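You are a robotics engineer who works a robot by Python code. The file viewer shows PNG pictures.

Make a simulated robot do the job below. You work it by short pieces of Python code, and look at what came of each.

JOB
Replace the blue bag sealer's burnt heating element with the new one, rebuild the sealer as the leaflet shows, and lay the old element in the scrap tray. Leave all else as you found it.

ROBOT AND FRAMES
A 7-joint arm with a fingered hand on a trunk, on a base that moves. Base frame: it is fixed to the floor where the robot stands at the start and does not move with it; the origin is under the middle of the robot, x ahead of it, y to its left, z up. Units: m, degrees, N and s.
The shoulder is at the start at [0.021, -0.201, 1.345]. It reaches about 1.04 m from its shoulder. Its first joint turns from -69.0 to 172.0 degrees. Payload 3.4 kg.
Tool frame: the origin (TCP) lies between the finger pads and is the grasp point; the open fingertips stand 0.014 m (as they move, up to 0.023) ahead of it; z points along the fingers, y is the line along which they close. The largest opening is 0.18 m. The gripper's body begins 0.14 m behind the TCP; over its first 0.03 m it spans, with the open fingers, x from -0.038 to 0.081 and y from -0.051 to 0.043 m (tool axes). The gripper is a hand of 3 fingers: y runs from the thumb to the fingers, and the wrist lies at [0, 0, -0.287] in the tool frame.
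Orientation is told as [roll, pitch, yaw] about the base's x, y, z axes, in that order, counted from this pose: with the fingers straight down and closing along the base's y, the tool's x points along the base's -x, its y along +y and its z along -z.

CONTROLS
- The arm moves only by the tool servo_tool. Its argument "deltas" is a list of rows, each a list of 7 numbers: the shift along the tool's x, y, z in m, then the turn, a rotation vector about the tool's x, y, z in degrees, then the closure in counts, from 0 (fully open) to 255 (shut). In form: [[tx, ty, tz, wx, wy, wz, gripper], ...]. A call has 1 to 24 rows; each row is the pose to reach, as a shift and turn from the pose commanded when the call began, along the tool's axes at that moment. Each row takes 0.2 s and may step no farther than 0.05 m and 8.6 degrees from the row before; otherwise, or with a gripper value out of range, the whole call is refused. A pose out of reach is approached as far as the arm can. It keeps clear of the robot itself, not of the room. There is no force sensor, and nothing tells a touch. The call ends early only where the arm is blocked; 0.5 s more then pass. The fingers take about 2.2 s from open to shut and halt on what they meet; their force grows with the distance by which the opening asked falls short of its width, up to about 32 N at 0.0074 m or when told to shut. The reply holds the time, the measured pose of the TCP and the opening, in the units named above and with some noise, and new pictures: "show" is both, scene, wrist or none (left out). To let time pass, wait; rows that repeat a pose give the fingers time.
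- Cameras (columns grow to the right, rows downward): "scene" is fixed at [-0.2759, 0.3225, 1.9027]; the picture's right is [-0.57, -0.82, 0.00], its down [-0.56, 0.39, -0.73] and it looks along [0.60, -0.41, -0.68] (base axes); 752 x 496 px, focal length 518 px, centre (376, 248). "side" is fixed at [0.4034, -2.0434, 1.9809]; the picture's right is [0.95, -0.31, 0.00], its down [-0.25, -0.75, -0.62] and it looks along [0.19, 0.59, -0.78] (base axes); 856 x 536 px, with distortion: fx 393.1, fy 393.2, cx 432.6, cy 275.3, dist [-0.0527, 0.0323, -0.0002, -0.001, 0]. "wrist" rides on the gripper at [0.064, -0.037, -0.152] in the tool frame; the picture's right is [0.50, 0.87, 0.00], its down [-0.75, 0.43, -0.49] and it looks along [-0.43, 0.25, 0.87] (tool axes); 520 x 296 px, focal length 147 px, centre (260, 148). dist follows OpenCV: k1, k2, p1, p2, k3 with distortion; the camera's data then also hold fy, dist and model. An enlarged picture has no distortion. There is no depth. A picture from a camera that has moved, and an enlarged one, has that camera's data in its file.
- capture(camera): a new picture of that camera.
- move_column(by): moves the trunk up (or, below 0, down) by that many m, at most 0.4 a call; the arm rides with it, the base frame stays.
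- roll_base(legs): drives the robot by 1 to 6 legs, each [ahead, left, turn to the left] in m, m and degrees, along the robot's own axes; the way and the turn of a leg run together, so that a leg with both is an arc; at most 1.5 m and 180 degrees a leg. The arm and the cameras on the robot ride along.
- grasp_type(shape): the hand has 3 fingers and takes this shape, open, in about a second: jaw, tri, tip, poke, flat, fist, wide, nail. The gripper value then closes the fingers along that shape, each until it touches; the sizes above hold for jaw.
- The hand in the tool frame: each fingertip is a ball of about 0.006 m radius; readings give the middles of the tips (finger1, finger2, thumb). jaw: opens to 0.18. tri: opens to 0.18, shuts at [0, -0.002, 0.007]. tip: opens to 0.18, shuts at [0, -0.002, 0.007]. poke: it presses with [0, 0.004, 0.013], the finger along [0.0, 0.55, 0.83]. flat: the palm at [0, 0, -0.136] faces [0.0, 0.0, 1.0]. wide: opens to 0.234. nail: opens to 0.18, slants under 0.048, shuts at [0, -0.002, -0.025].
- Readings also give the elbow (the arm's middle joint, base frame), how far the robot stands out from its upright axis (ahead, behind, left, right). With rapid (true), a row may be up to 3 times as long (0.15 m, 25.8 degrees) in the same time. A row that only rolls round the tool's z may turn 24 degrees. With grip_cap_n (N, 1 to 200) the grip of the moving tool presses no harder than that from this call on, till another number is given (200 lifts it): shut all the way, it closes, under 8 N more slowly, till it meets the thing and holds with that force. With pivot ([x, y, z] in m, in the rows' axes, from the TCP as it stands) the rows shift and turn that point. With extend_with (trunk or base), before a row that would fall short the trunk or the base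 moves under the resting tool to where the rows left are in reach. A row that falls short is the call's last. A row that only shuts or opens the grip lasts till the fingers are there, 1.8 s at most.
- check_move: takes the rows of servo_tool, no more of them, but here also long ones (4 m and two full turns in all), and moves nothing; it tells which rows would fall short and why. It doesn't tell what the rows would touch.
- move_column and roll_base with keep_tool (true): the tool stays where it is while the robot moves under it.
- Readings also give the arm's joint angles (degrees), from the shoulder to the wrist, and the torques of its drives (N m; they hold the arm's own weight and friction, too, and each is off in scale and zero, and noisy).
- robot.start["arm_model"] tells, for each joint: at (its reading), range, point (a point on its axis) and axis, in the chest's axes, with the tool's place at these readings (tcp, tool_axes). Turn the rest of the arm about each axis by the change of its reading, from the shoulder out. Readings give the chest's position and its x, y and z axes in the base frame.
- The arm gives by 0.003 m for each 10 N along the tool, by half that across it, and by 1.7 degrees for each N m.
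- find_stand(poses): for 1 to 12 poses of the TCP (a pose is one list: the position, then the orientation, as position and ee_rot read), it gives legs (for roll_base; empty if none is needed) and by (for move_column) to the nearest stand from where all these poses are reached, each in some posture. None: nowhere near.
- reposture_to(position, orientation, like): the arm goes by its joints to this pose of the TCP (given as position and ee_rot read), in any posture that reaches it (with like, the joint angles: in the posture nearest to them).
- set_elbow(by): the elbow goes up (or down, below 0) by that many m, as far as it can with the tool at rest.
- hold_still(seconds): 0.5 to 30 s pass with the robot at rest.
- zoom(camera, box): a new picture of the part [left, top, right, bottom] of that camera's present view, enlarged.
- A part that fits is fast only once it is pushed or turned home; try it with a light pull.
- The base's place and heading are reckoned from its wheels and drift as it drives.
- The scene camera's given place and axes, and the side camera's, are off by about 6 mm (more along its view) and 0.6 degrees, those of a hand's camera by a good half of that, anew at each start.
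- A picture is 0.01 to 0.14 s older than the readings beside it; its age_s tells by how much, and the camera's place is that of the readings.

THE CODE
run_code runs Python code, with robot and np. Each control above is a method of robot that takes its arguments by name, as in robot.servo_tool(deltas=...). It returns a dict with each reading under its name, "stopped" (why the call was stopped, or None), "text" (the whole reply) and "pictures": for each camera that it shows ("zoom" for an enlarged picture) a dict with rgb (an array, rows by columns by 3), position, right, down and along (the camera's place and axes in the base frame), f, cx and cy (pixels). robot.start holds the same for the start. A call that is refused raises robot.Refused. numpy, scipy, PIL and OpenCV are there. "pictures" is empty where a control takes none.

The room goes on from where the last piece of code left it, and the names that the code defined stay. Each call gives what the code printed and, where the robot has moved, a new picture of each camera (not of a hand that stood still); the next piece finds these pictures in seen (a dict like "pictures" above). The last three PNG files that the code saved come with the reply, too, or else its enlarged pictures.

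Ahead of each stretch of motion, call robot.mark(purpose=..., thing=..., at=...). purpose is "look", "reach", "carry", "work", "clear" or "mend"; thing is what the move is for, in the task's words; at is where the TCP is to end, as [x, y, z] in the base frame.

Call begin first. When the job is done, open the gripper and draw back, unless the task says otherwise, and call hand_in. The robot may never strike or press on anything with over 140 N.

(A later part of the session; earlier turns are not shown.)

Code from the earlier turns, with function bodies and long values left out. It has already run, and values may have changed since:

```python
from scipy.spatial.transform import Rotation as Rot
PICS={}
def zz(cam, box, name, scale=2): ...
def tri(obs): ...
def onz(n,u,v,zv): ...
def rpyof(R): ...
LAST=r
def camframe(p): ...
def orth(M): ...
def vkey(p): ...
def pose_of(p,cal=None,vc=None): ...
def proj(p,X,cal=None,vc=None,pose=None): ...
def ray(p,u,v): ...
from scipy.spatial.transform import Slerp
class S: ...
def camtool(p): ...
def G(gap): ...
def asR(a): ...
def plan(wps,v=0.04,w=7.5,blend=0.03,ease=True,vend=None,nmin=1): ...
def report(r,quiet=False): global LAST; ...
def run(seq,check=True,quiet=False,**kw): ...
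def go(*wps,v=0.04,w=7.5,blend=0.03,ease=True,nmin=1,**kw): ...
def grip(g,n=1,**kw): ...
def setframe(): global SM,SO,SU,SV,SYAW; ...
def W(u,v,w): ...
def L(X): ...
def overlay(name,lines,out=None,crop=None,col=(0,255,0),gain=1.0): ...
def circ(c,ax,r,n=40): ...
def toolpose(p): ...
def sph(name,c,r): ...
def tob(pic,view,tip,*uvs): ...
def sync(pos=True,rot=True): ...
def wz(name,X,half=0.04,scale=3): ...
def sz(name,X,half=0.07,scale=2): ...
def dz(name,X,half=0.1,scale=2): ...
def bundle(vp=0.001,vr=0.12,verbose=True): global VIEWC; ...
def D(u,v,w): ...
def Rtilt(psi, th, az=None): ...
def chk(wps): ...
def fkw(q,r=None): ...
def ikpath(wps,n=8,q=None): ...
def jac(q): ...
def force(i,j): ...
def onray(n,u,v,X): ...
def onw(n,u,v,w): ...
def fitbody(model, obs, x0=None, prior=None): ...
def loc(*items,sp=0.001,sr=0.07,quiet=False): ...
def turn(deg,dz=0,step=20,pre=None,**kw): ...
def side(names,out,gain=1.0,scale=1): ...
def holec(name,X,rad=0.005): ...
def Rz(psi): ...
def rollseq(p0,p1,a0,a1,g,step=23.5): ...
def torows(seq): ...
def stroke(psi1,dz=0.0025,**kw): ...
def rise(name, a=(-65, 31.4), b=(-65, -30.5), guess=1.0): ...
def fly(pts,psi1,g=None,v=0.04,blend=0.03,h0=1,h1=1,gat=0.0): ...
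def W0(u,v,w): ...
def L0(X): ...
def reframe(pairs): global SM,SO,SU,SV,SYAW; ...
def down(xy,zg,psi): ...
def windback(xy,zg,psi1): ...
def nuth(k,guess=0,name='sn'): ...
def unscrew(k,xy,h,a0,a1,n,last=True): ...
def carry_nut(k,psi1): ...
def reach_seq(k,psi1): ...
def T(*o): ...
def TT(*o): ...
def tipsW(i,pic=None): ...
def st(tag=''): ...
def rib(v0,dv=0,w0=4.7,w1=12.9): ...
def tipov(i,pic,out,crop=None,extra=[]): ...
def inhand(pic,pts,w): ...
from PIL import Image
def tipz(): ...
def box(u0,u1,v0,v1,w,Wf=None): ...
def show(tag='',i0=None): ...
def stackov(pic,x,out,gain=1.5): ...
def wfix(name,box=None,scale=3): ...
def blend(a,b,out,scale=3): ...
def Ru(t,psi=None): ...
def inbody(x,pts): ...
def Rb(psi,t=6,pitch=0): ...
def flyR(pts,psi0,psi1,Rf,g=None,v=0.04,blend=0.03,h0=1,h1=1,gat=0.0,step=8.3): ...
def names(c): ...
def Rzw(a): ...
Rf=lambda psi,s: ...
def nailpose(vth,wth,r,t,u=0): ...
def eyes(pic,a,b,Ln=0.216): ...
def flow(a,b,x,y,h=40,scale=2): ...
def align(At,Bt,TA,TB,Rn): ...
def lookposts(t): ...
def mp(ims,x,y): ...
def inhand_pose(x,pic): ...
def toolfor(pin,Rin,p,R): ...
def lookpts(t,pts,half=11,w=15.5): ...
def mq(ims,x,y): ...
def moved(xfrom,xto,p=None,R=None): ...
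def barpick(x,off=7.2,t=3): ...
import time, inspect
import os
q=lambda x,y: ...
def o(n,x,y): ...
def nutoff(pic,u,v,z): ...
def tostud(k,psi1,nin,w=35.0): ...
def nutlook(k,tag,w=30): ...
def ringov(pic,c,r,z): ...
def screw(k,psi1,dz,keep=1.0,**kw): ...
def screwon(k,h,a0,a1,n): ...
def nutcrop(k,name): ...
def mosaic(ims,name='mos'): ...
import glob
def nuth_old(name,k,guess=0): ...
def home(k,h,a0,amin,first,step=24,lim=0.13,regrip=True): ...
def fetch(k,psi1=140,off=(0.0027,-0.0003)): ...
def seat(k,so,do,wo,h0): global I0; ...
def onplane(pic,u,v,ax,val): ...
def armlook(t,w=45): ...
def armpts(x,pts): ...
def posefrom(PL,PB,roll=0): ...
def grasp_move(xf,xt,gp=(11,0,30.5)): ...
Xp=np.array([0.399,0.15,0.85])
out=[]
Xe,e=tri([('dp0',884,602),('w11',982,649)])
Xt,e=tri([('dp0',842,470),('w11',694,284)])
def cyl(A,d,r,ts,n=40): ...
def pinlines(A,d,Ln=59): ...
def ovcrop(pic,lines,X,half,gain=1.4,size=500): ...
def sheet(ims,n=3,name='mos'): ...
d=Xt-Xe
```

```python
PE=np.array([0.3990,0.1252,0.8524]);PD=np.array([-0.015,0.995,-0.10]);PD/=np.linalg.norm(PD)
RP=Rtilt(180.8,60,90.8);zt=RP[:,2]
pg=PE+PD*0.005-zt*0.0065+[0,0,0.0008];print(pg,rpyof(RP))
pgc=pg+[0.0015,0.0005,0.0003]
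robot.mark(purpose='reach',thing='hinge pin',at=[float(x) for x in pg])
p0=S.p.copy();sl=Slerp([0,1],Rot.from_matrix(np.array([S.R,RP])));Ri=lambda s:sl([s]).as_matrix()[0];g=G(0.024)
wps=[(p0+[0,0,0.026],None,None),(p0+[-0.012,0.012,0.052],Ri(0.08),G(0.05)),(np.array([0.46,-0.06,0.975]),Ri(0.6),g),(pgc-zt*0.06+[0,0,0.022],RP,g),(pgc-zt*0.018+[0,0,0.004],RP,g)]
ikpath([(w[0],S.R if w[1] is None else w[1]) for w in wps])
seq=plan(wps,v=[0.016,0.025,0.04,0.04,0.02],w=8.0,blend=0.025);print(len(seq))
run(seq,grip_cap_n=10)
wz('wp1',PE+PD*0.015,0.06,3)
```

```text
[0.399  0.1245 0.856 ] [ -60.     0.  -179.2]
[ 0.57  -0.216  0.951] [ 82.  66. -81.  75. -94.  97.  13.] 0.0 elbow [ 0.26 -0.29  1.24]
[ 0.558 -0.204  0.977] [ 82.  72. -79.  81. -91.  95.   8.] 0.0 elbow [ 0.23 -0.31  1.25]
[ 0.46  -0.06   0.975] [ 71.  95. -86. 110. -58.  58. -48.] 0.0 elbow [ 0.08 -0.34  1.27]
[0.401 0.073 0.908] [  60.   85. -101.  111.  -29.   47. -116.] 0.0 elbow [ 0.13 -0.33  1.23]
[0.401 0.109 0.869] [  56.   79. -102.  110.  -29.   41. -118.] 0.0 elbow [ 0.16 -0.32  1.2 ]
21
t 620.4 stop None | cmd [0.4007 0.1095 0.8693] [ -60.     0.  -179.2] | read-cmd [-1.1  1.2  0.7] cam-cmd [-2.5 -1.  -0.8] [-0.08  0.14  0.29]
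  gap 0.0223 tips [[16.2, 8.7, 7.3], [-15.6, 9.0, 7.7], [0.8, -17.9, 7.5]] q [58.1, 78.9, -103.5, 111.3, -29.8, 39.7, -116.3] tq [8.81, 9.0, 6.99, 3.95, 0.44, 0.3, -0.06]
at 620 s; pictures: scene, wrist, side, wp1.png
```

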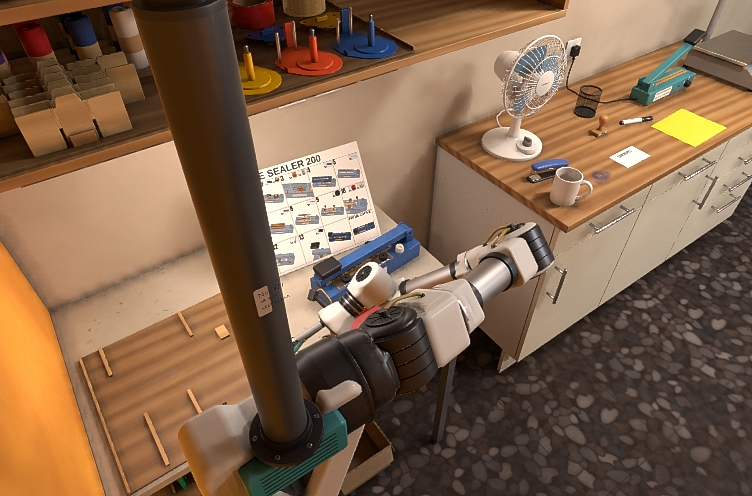

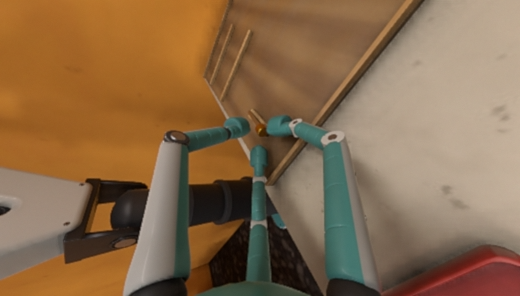

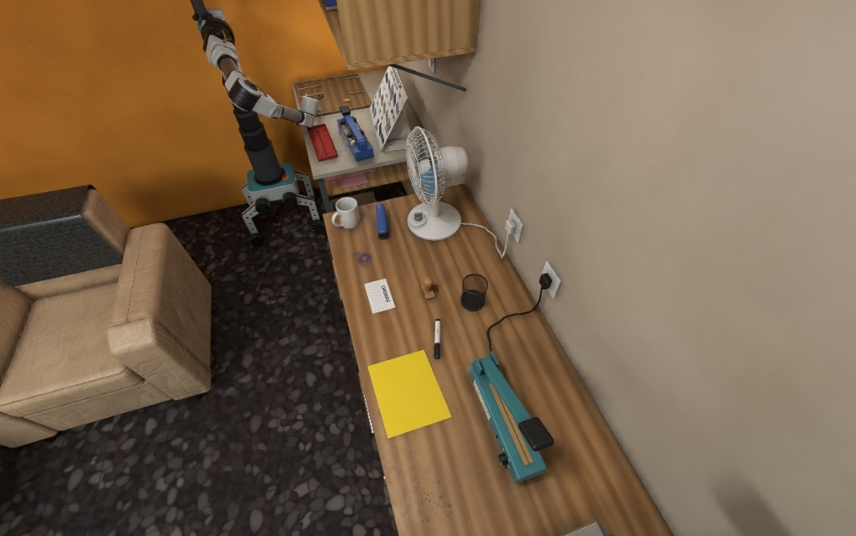

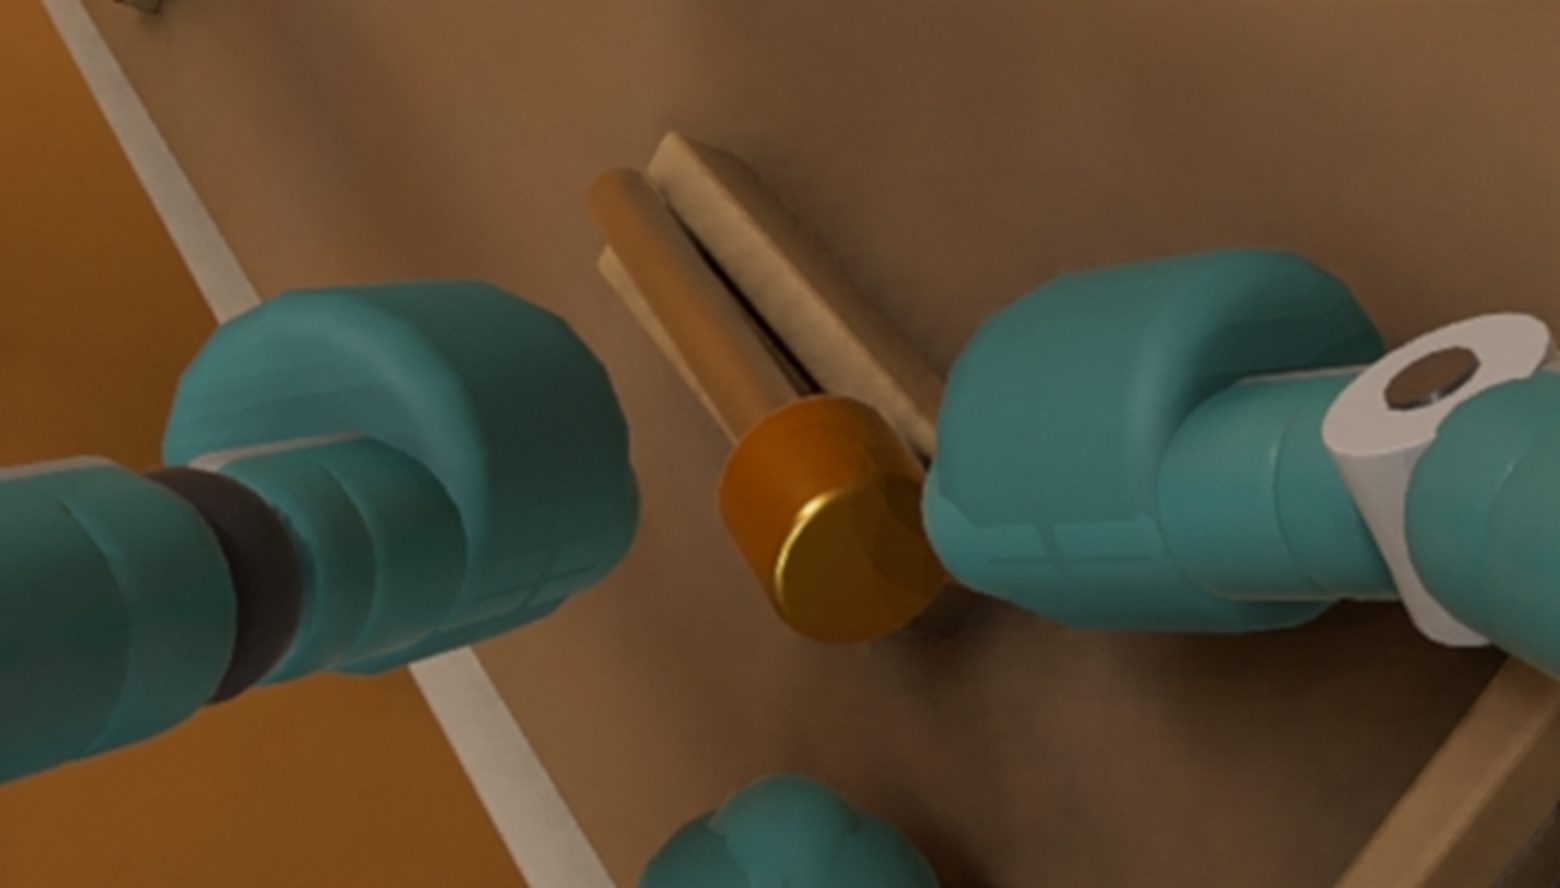

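```python
import inspect
print(S.p, S.g, rpyof(S.R))
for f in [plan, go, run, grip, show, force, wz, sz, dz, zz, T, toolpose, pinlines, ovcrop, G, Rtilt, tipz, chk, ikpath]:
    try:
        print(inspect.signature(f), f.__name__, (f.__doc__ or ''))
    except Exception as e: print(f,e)
print(list(PICS.keys())[-15:])
print({k:v for k,v in LAST.items() if k not in('pictures','text')})
```

```text
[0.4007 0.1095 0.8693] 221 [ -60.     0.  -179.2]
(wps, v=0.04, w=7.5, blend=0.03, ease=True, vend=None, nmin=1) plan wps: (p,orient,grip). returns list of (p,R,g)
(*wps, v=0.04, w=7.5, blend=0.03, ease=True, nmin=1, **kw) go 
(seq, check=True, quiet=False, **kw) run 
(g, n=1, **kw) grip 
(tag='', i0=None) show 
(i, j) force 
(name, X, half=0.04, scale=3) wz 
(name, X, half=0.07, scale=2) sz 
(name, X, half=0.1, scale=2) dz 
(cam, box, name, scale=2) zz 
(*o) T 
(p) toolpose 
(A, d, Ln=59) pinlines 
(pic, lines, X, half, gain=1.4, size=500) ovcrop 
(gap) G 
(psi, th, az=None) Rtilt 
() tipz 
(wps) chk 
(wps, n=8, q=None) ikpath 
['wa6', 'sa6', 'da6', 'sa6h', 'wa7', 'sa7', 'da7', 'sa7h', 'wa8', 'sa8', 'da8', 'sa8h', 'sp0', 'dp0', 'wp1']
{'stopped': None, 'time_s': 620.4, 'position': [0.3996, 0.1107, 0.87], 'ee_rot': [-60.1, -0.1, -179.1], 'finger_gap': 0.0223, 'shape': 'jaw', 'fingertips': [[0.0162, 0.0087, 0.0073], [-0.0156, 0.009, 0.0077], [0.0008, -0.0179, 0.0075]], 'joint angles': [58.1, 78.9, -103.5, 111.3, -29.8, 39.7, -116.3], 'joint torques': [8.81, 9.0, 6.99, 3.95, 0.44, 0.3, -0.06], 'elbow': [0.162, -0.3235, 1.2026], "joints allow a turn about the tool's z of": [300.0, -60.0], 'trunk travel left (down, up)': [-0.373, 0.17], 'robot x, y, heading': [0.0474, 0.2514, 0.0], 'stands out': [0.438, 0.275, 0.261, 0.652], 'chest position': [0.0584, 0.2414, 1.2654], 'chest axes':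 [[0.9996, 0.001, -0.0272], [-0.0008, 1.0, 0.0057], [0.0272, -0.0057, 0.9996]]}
at 620 s; pictures: none, as the robot has not moved
```

```python
wz('wp2',PE+PD*0.02,half=0.05,scale=2)
dz('dp2',PE+PD*0.01,half=0.07,scale=2)
ims=[ovcrop('wp2',pinlines(PE,PD),PE+PD*0.02,0.035,size=800),ovcrop('dp2',pinlines(PE,PD),PE+PD*0.01,0.06,size=800)]
im=Image.new('RGB',(1600,800));[im.paste(a,(800*i,0)) for i,a in enumerate(ims)];im.save('o.png')
print(toolpose(PICS['wp2']), S.p)
```

```text
(array([0.3982, 0.1084, 0.8685]), array([[ 0.9998,  0.0074, -0.0176],
       [ 0.0189, -0.5012,  0.8651],
       [-0.0024, -0.8653, -0.5012]])) [0.4007 0.1095 0.8693]
at 620 s; pictures: dp2.png, tmp.png, o.png
```

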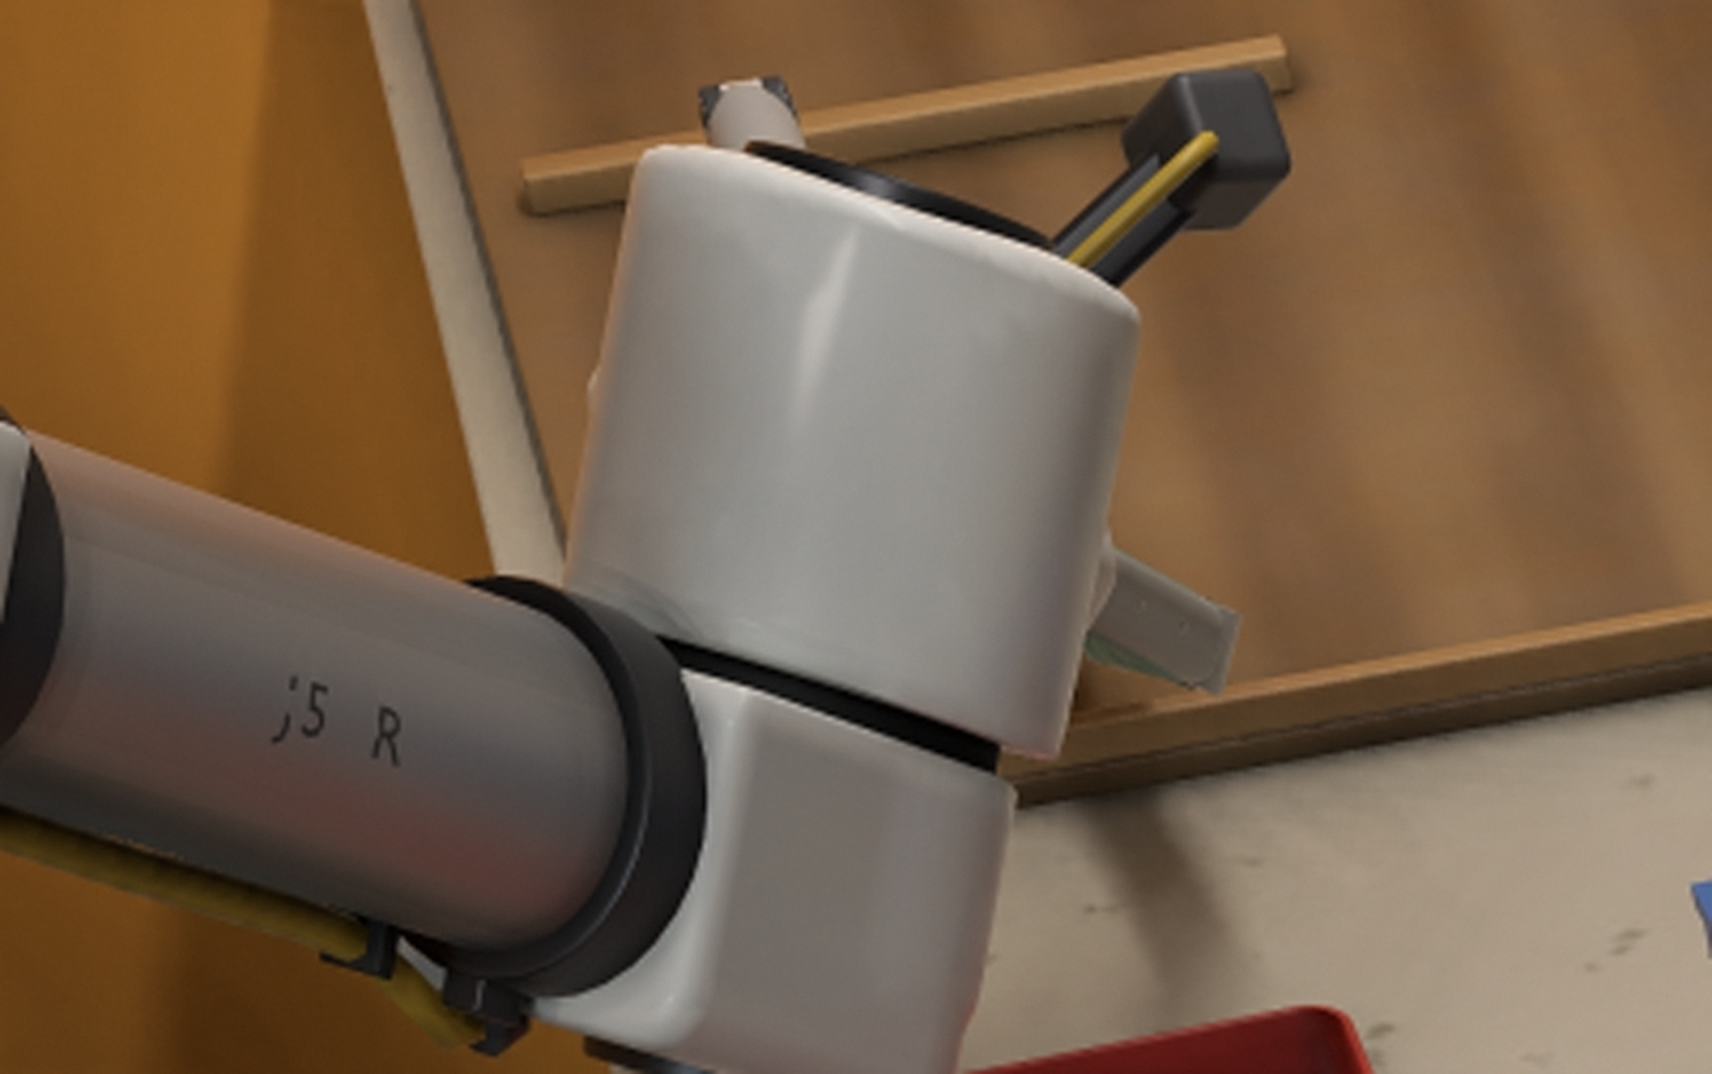

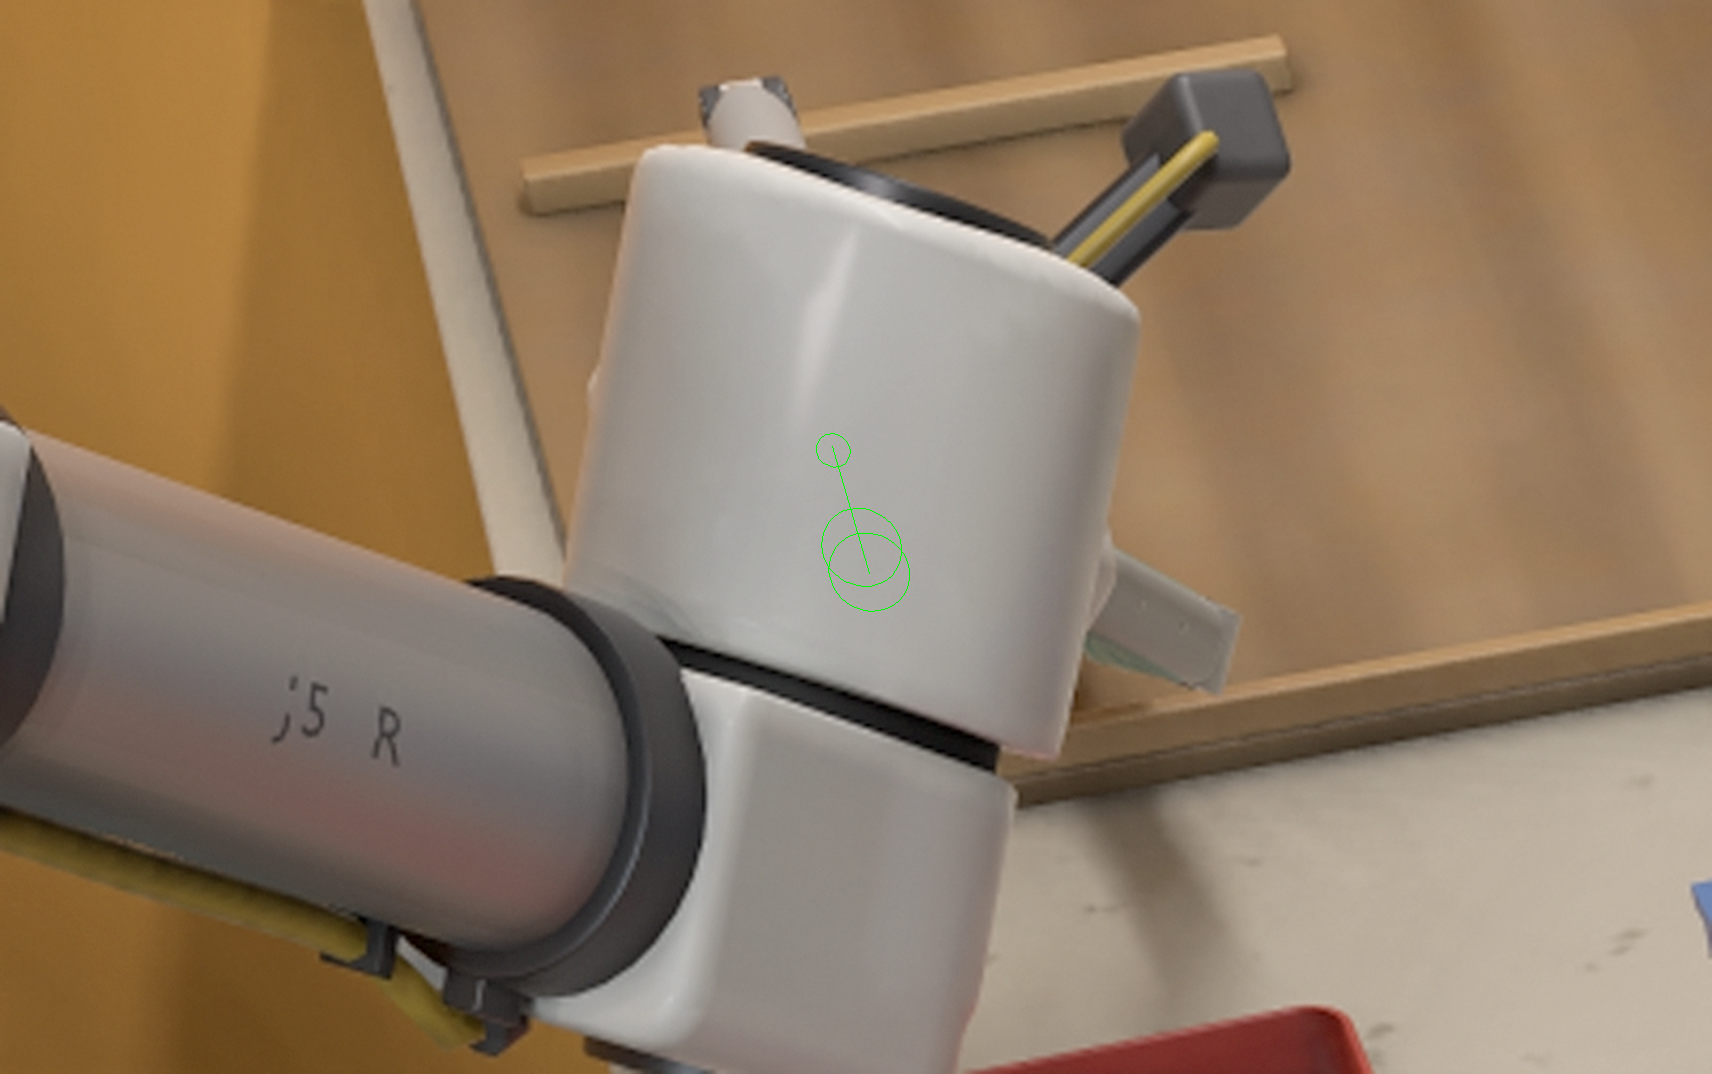

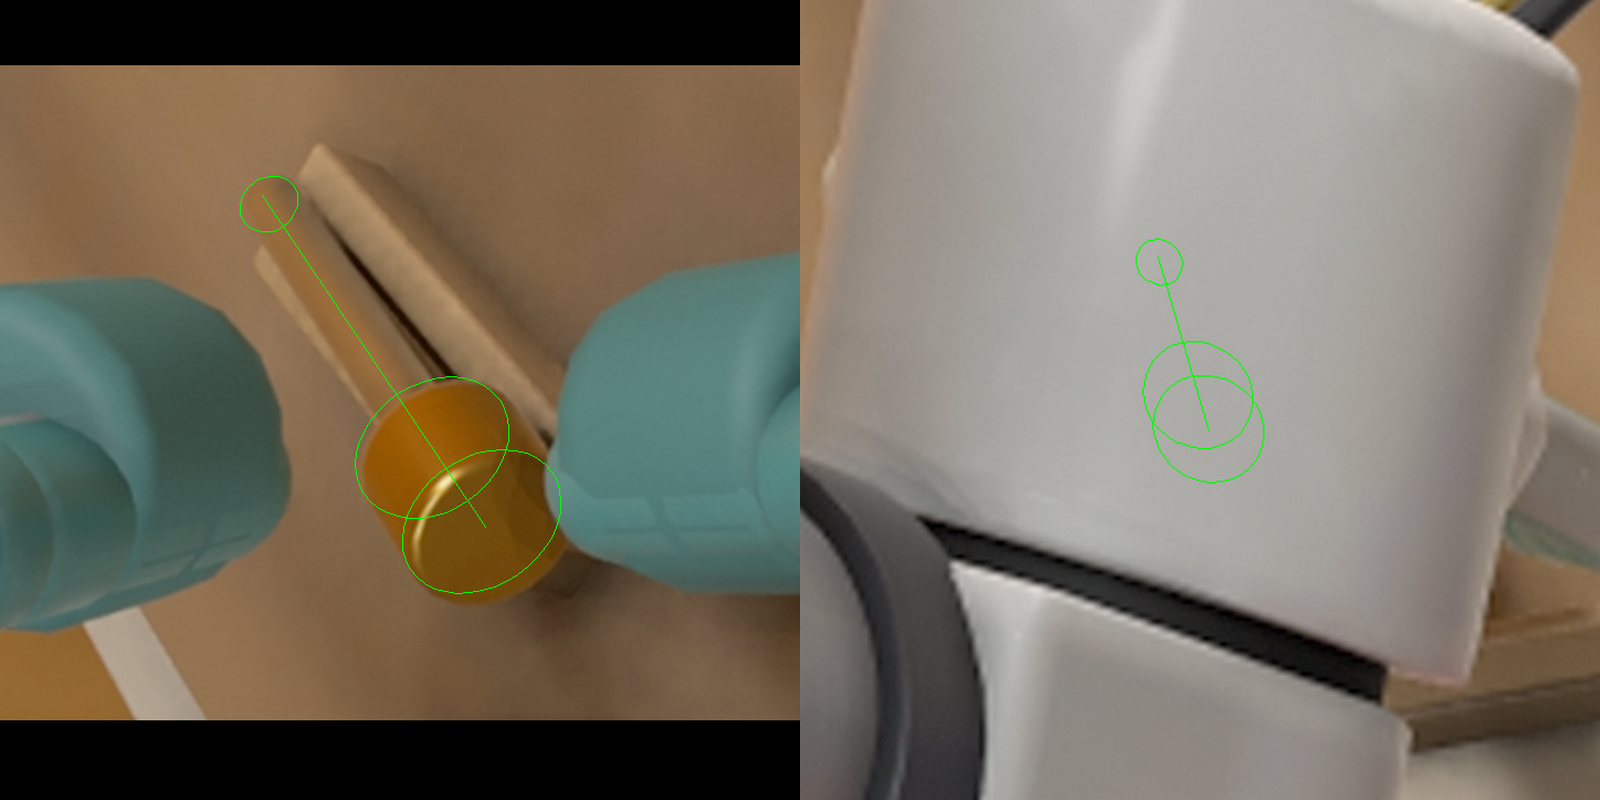

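```python
p=PICS['wp2'];X=PE+PD*0.02;uv=np.array(proj('wp2',X));h=int(p['f']*p['scale']*0.035/np.linalg.norm(X-p['position']))
def c2p(u,v): return (int(uv[0]-h)+u*2*h/800, int(uv[1]-h)+v*2*h/800)
print(c2p(493,536), proj('wp2',PE))
for z in (0.8514,0.8524): print(onz('wp2',*c2p(493,536),z))
for z in (0.8465,0.8475): print(onz('wp2',*c2p(268,195),z), PE+PD*0.059)
```

```text
(610.165, 426.08) [603.5973 417.977 ]
[0.3985 0.1249 0.8514]
[0.399  0.1239 0.8524]
[0.3986 0.1831 0.8465] [0.3981 0.1839 0.8465]
[0.3991 0.1817 0.8475] [0.3981 0.1839 0.8465]
at 620 s; pictures: none, as the robot has not moved
```

View /tmp/wp2.png

```text
The path /tmp/wp2.png does not exist. Please provide a valid path.
```

```python
PE=np.array([0.3987,0.1245,0.8520])
pgc=np.array([0.4012,0.1251,0.8566])
robot.mark(purpose='reach',thing='hinge pin',at=[0.399,0.124,0.856])
I0=len(S.log)-1
go((pgc-zt*0.010+np.array([0,0,0.0005]),RP),(pgc,RP),v=0.008,quiet=True)
print(LAST['position'],LAST['ee_rot'],force(I0,-1),tipz())
wz('wp3',PE+PD*0.015,half=0.05,scale=2)
print(toolpose(PICS['wp3'])[0])
sheet([ovcrop('wp3',pinlines(PE,PD),PE+PD*0.015,0.035,size=900)],1,'o')
```

```text
[0.4003, 0.1256, 0.8563] [-59.9, -0.2, -179.0] (array([0.3, 0.2, 0.6]), array([ 0.16, -0.03, -0.37, -0.02,  0.06,  0.  , -0.08])) [[16.2, 8.7, 7.3], [-15.6, 9.0, 7.7], [0.8, -17.9, 7.5]]
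[0.3987 0.1248 0.8573]
at 622 s; pictures: scene, wrist, side, wp3.png, tmp.png, o.png
```

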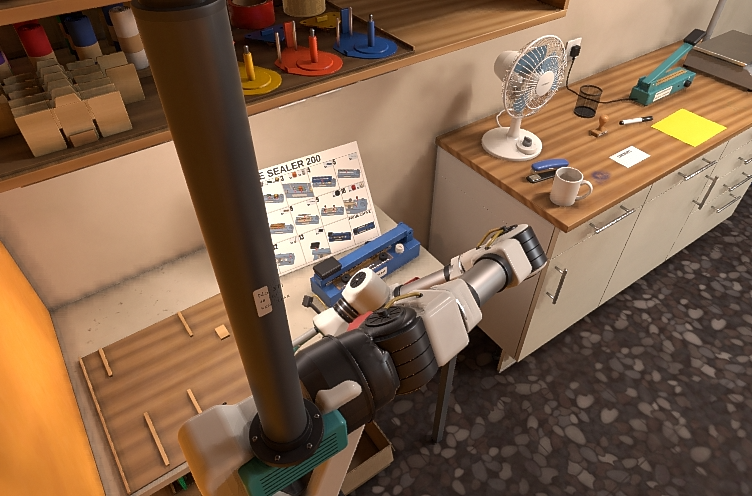

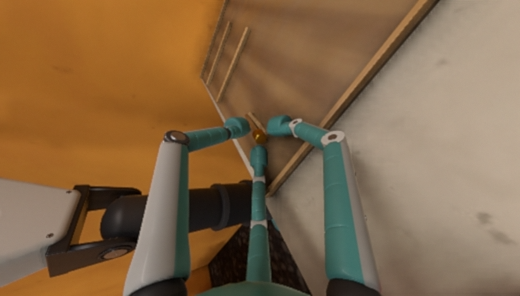

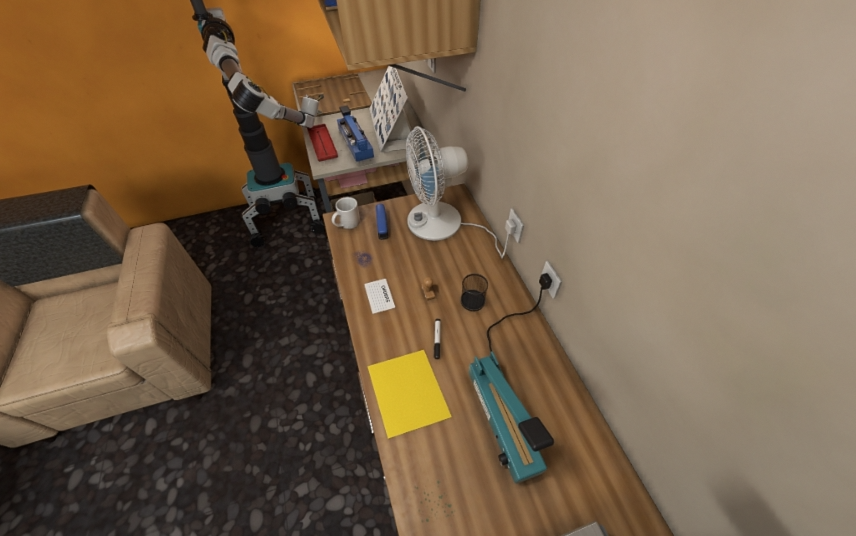

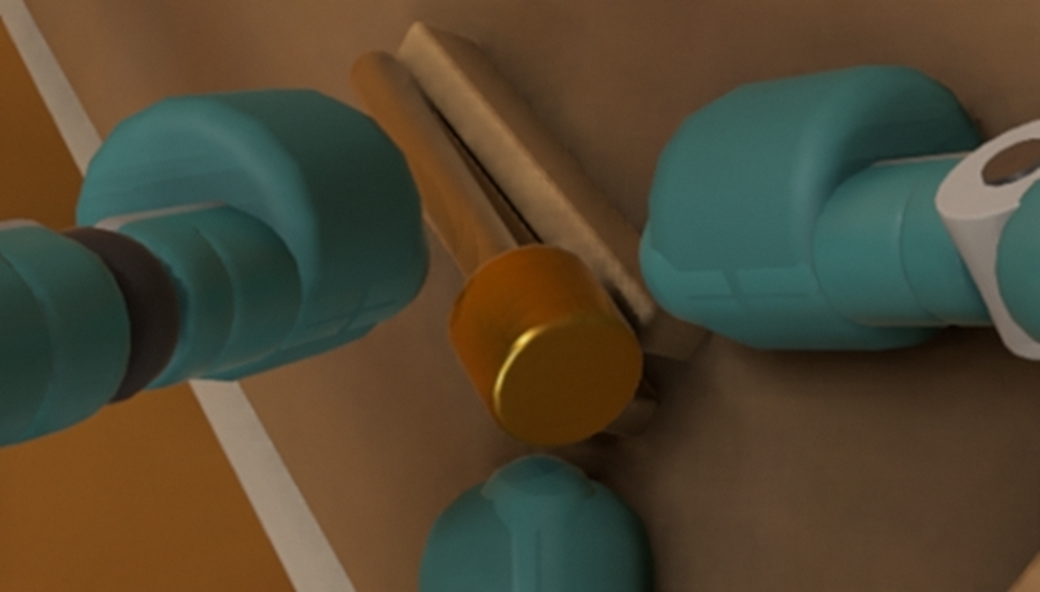

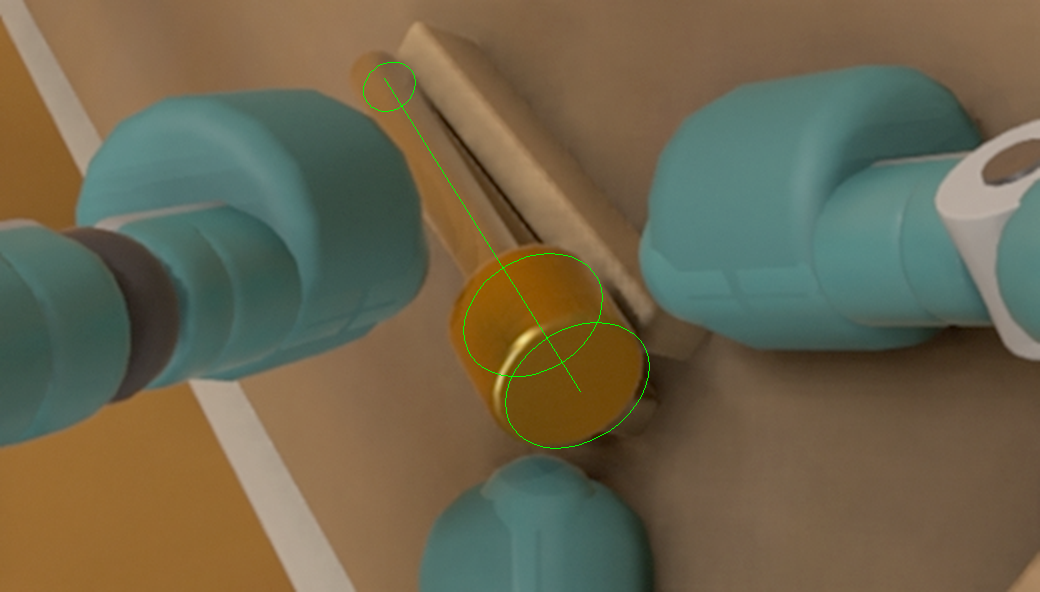

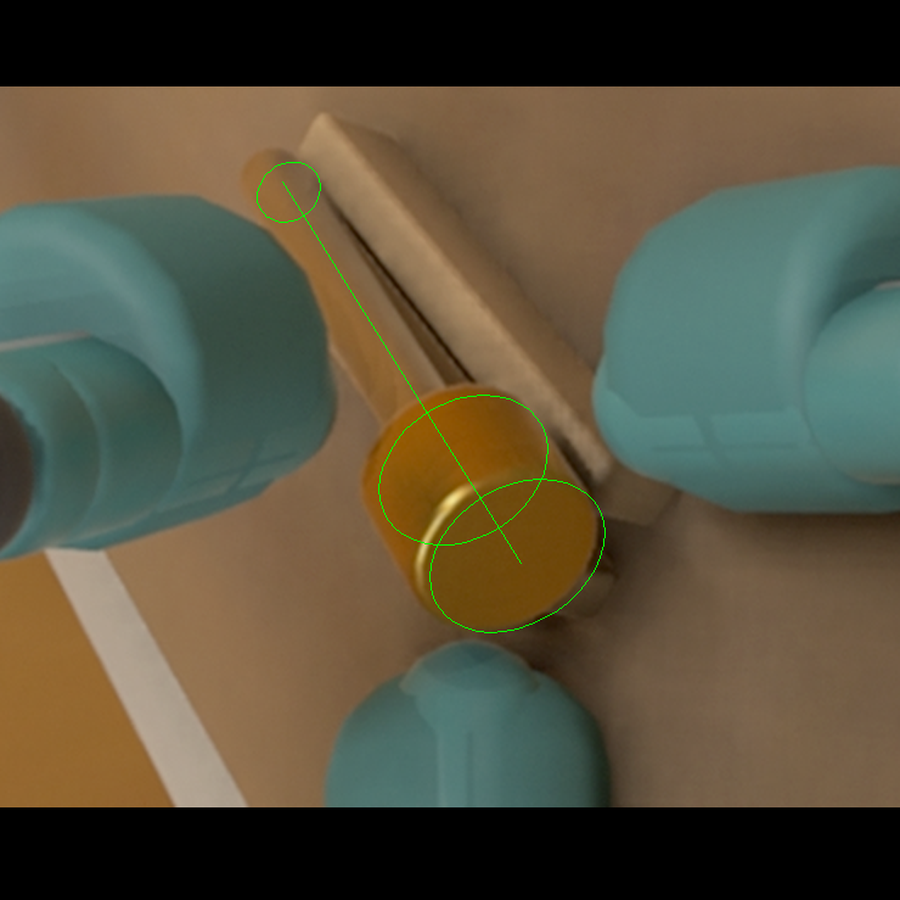

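```python
tp,tR=toolpose(PICS['wp3'])
o,d=ray(PICS['wp3'],571,384)
for z in (0.852,0.853,0.854):
    E=o+d*(z-o[2])/d[2]; print(z,((E-tp)@tR*1000).round(1),((E+PD*0.005-tp)@tR*1000).round(1))
for k,t in enumerate(LAST['fingertips']):
    X=tp+tR@np.array(t); print(k,X.round(4),proj('wp3',X).round(0))
```

```text
0.852 [-0.4  4.   3.8] [-0.4  1.9  8.4]
0.853 [0.2 3.6 2.4] [0.2 1.6 7. ]
0.854 [0.8 3.3 1. ] [0.8 1.2 5.6]
0 [0.4148 0.127  0.8461] [709. 245.]
1 [0.383  0.1267 0.8457] [537. 513.]
2 [0.3993 0.1403 0.8691] [365. 247.]
at 622 s; pictures: none, as the robot has not moved
```

```python
for uv in [(655,320),(640,335),(700,335),(688,360),(420,25),(398,55),(655,400),(640,432)]:
    print(uv,[onz('wp3',*uv,z).round(4) for z in (0.8457,0.8368)])
for r in (18,15,13,12):
    print(r,[ (tp+tR@np.array([r*np.sin(a),r*np.cos(a),7.4])/1000).round(4) for a in np.radians([60,-60,180])])
```

```text
(655, 320) [array([0.4058, 0.1279, 0.8457]), array([0.4013, 0.1365, 0.8368])]
(640, 335) [array([0.4036, 0.1284, 0.8457]), array([0.399 , 0.1371, 0.8368])]
(700, 335) [array([0.4084, 0.1221, 0.8457]), array([0.4041, 0.1304, 0.8368])]
(688, 360) [array([0.406 , 0.1216, 0.8457]), array([0.4015, 0.1298, 0.8368])]
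(420, 25) [array([0.4052, 0.1827, 0.8457]), array([0.4006, 0.1954, 0.8368])]
(398, 55) [array([0.4008, 0.1836, 0.8457]), array([0.3959, 0.1963, 0.8368])]
(655, 400) [array([0.4008, 0.1222, 0.8457]), array([0.3959, 0.1304, 0.8368])]
(640, 432) [array([0.3976, 0.1215, 0.8457]), array([0.3925, 0.1297, 0.8368])]
18 [array([0.4142, 0.127 , 0.8458]), array([0.383 , 0.1264, 0.8459]), array([0.3985, 0.1402, 0.8692])]
15 [array([0.4116, 0.1277, 0.8471]), array([0.3856, 0.1272, 0.8472]), array([0.3985, 0.1387, 0.8666])]
13 [array([0.4099, 0.1281, 0.848 ]), array([0.3874, 0.1277, 0.848 ]), array([0.3985, 0.1377, 0.8649])]
12 [array([0.409 , 0.1284, 0.8484]), array([0.3882, 0.128 , 0.8485]), array([0.3985, 0.1372, 0.864 ])]
at 622 s; pictures: none, as the robot has not moved
```

```python
p1=S.p+np.array([0.0002,-0.0002,0.0013])
run([(p1,RP,G(0.022)),(p1,RP,G(0.020)),(p1,RP,255),(p1,RP,255)],check=False,quiet=True,grip_cap_n=10)
print(LAST['position'],LAST['ee_rot'],force(I0,-1),tipz(),LAST['finger_gap'])
wz('wp4',PE+PD*0.015,half=0.05,scale=2)
print(toolpose(PICS['wp4'])[0])
```

```text
[0.4004, 0.1273, 0.8586] [-60.1, 0.0, -179.1] (array([-0.4,  1. , -1.9]), array([ 0.65, -0.2 , -0.39, -0.09, -0.04,  0.04,  0.  ])) [[11.9, 6.4, 6.4], [-9.4, 4.9, 7.0], [0.1, -10.3, 5.8]] 0.0125
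[0.3993 0.1253 0.8582]
at 624 s; pictures: scene, wrist, side, wp4.png
```

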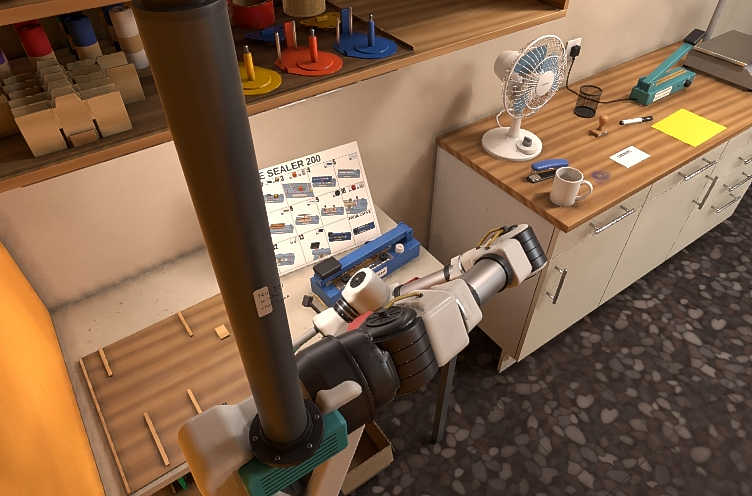

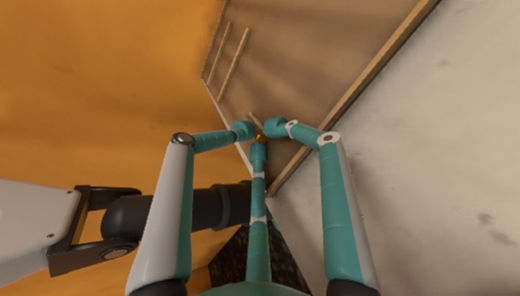

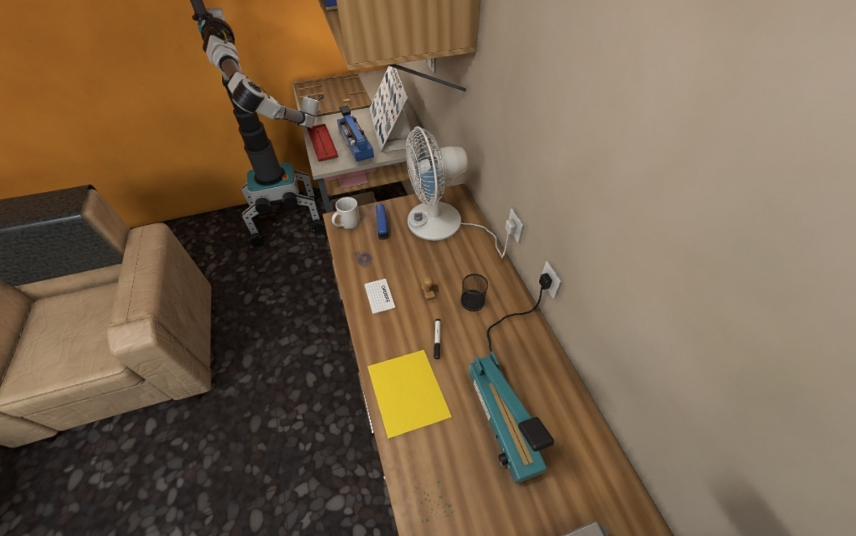

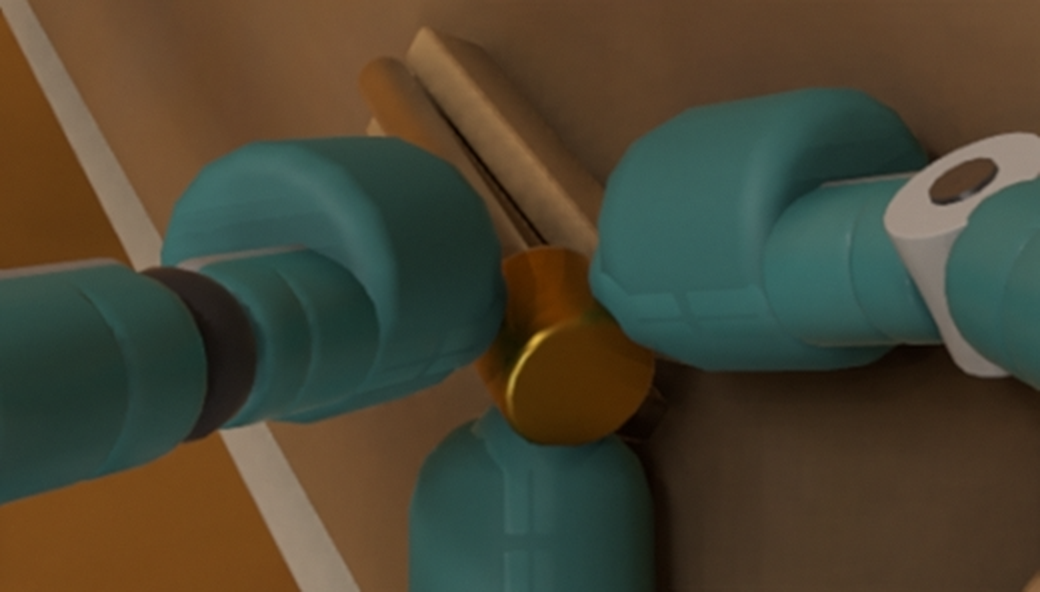

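```python
p2=S.p+np.array([0,-0.002,0.03])
robot.mark(purpose='carry',thing='hinge pin',at=W(174.7,-35,32.6).round(3).tolist())
go((S.p+np.array([0,0,0.008]),RP),(p2,RP),v=[0.004,0.01],quiet=True)
print(LAST['position'],LAST['ee_rot'],force(I0,-1),tipz(),LAST['finger_gap'])
wz('wp5',S.p+zt*0.02,half=0.05,scale=2)
print(toolpose(PICS['wp5'])[0])
```

```text
[0.401, 0.1233, 0.888] [-59.9, 0.0, -179.1] (array([0.7, 0.1, 1.6]), array([ 0.41, -0.35, -0.07, -0.18, -0.03,  0.08,  0.02])) [[11.1, 6.2, 7.2], [-10.2, 5.2, 7.1], [0.1, -8.7, 6.0]] 0.0126
[0.3997 0.1214 0.8871]
at 626 s; pictures: scene, wrist, side, wp5.png
```

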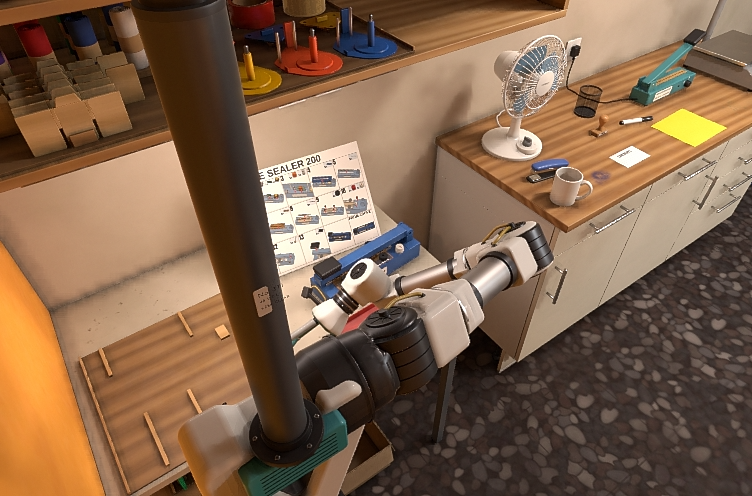

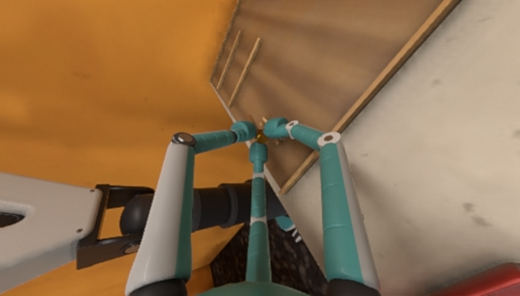

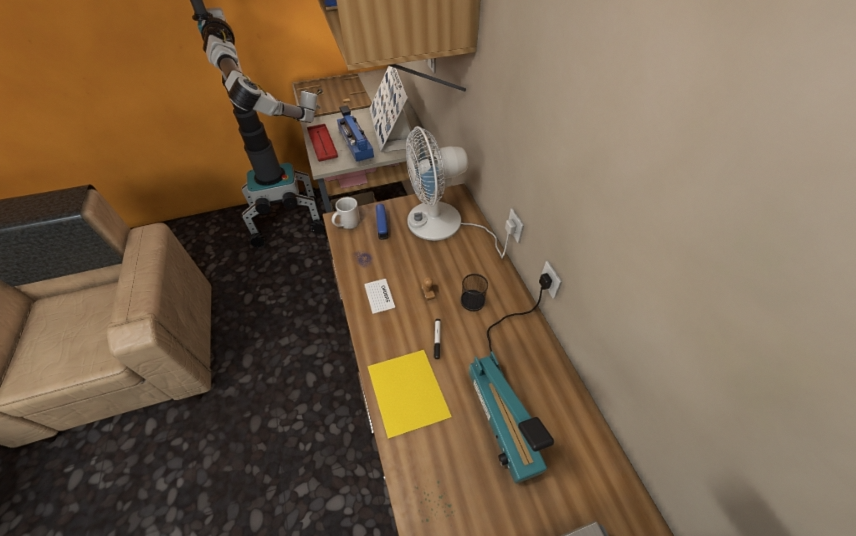

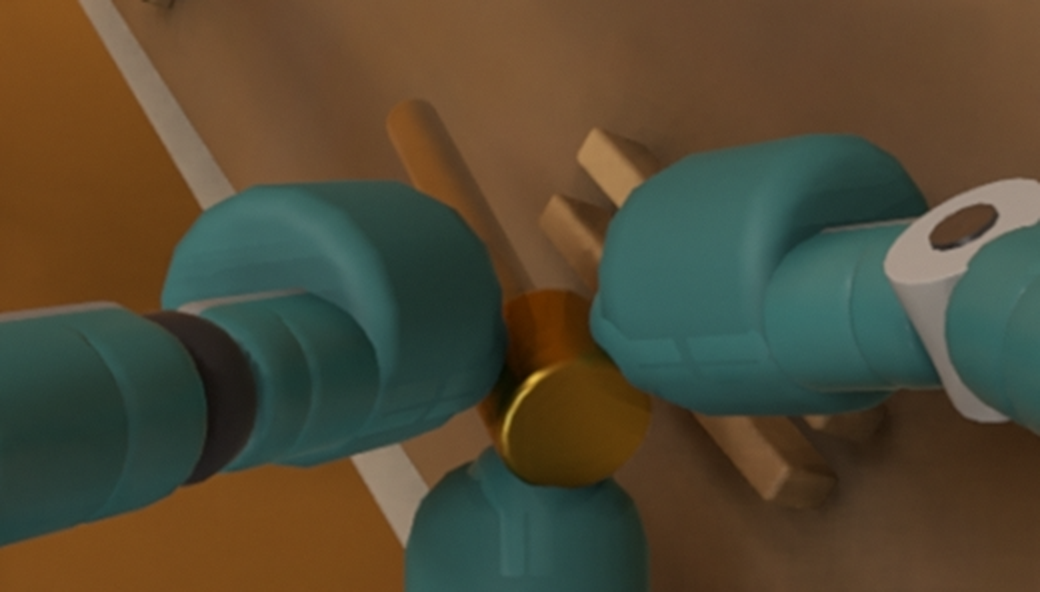

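```python
tp,tR=toolpose(PICS['wp5'])
def pin_in_tool(pic,ue,ut,zE=(1,2,3,4),Ln=58.5):
    tp,tR=toolpose(PICS[pic]);o,d=ray(PICS[pic],*ue);o2,d2=ray(PICS[pic],*ut)
    o=(o-tp)@tR*1000;d=d@tR;d2=d2@tR;d2/=np.linalg.norm(d2);out=[]
    for z in zE:
        E=o+d*(z-o[2])/d[2];b=(o-E)@d2;c=(o-E)@(o-E)-Ln**2;t=-b+np.sqrt(b*b-c);Tt=o+d2*t;dd=(Tt-E)/Ln
        print(E.round(1),Tt.round(1),dd.round(3),'tilt y,x',np.degrees(np.arctan2(dd[1],dd[2])).round(1),np.degrees(np.arctan2(dd[0],dd[2])).round(1));out.append((E,dd))
    return out
r=pin_in_tool('wp5',(577,425),(408,112))
E,dd=r[1]
A=tp+tR@E/1000;d=tR@dd
dz('dp5',A+d*0.02,half=0.07,scale=2)
sz('sp5',A+d*0.02,half=0.07,scale=2)
sheet([ovcrop(n,pinlines(A,d),A+d*0.02,h,size=600) for n,h in (('wp5',0.03),('dp5',0.06),('sp5',0.06))],3,'o')
```

```text
[1.2 4.3 1. ] [  2.6 -17.   55.5] [ 0.024 -0.363  0.931] tilt y,x -21.3 1.5
[0.8 4.6 2. ] [  2.3 -16.9  56.4] [ 0.026 -0.366  0.93 ] tilt y,x -21.5 1.6
[0.4 4.8 3. ] [  2.1 -16.8  57.3] [ 0.029 -0.369  0.929] tilt y,x -21.7 1.8
[-0.   5.1  4. ] [  1.8 -16.7  58.3] [ 0.031 -0.372  0.928] tilt y,x -21.9 1.9
at 626 s; pictures: sp5.png, tmp.png, o.png
```

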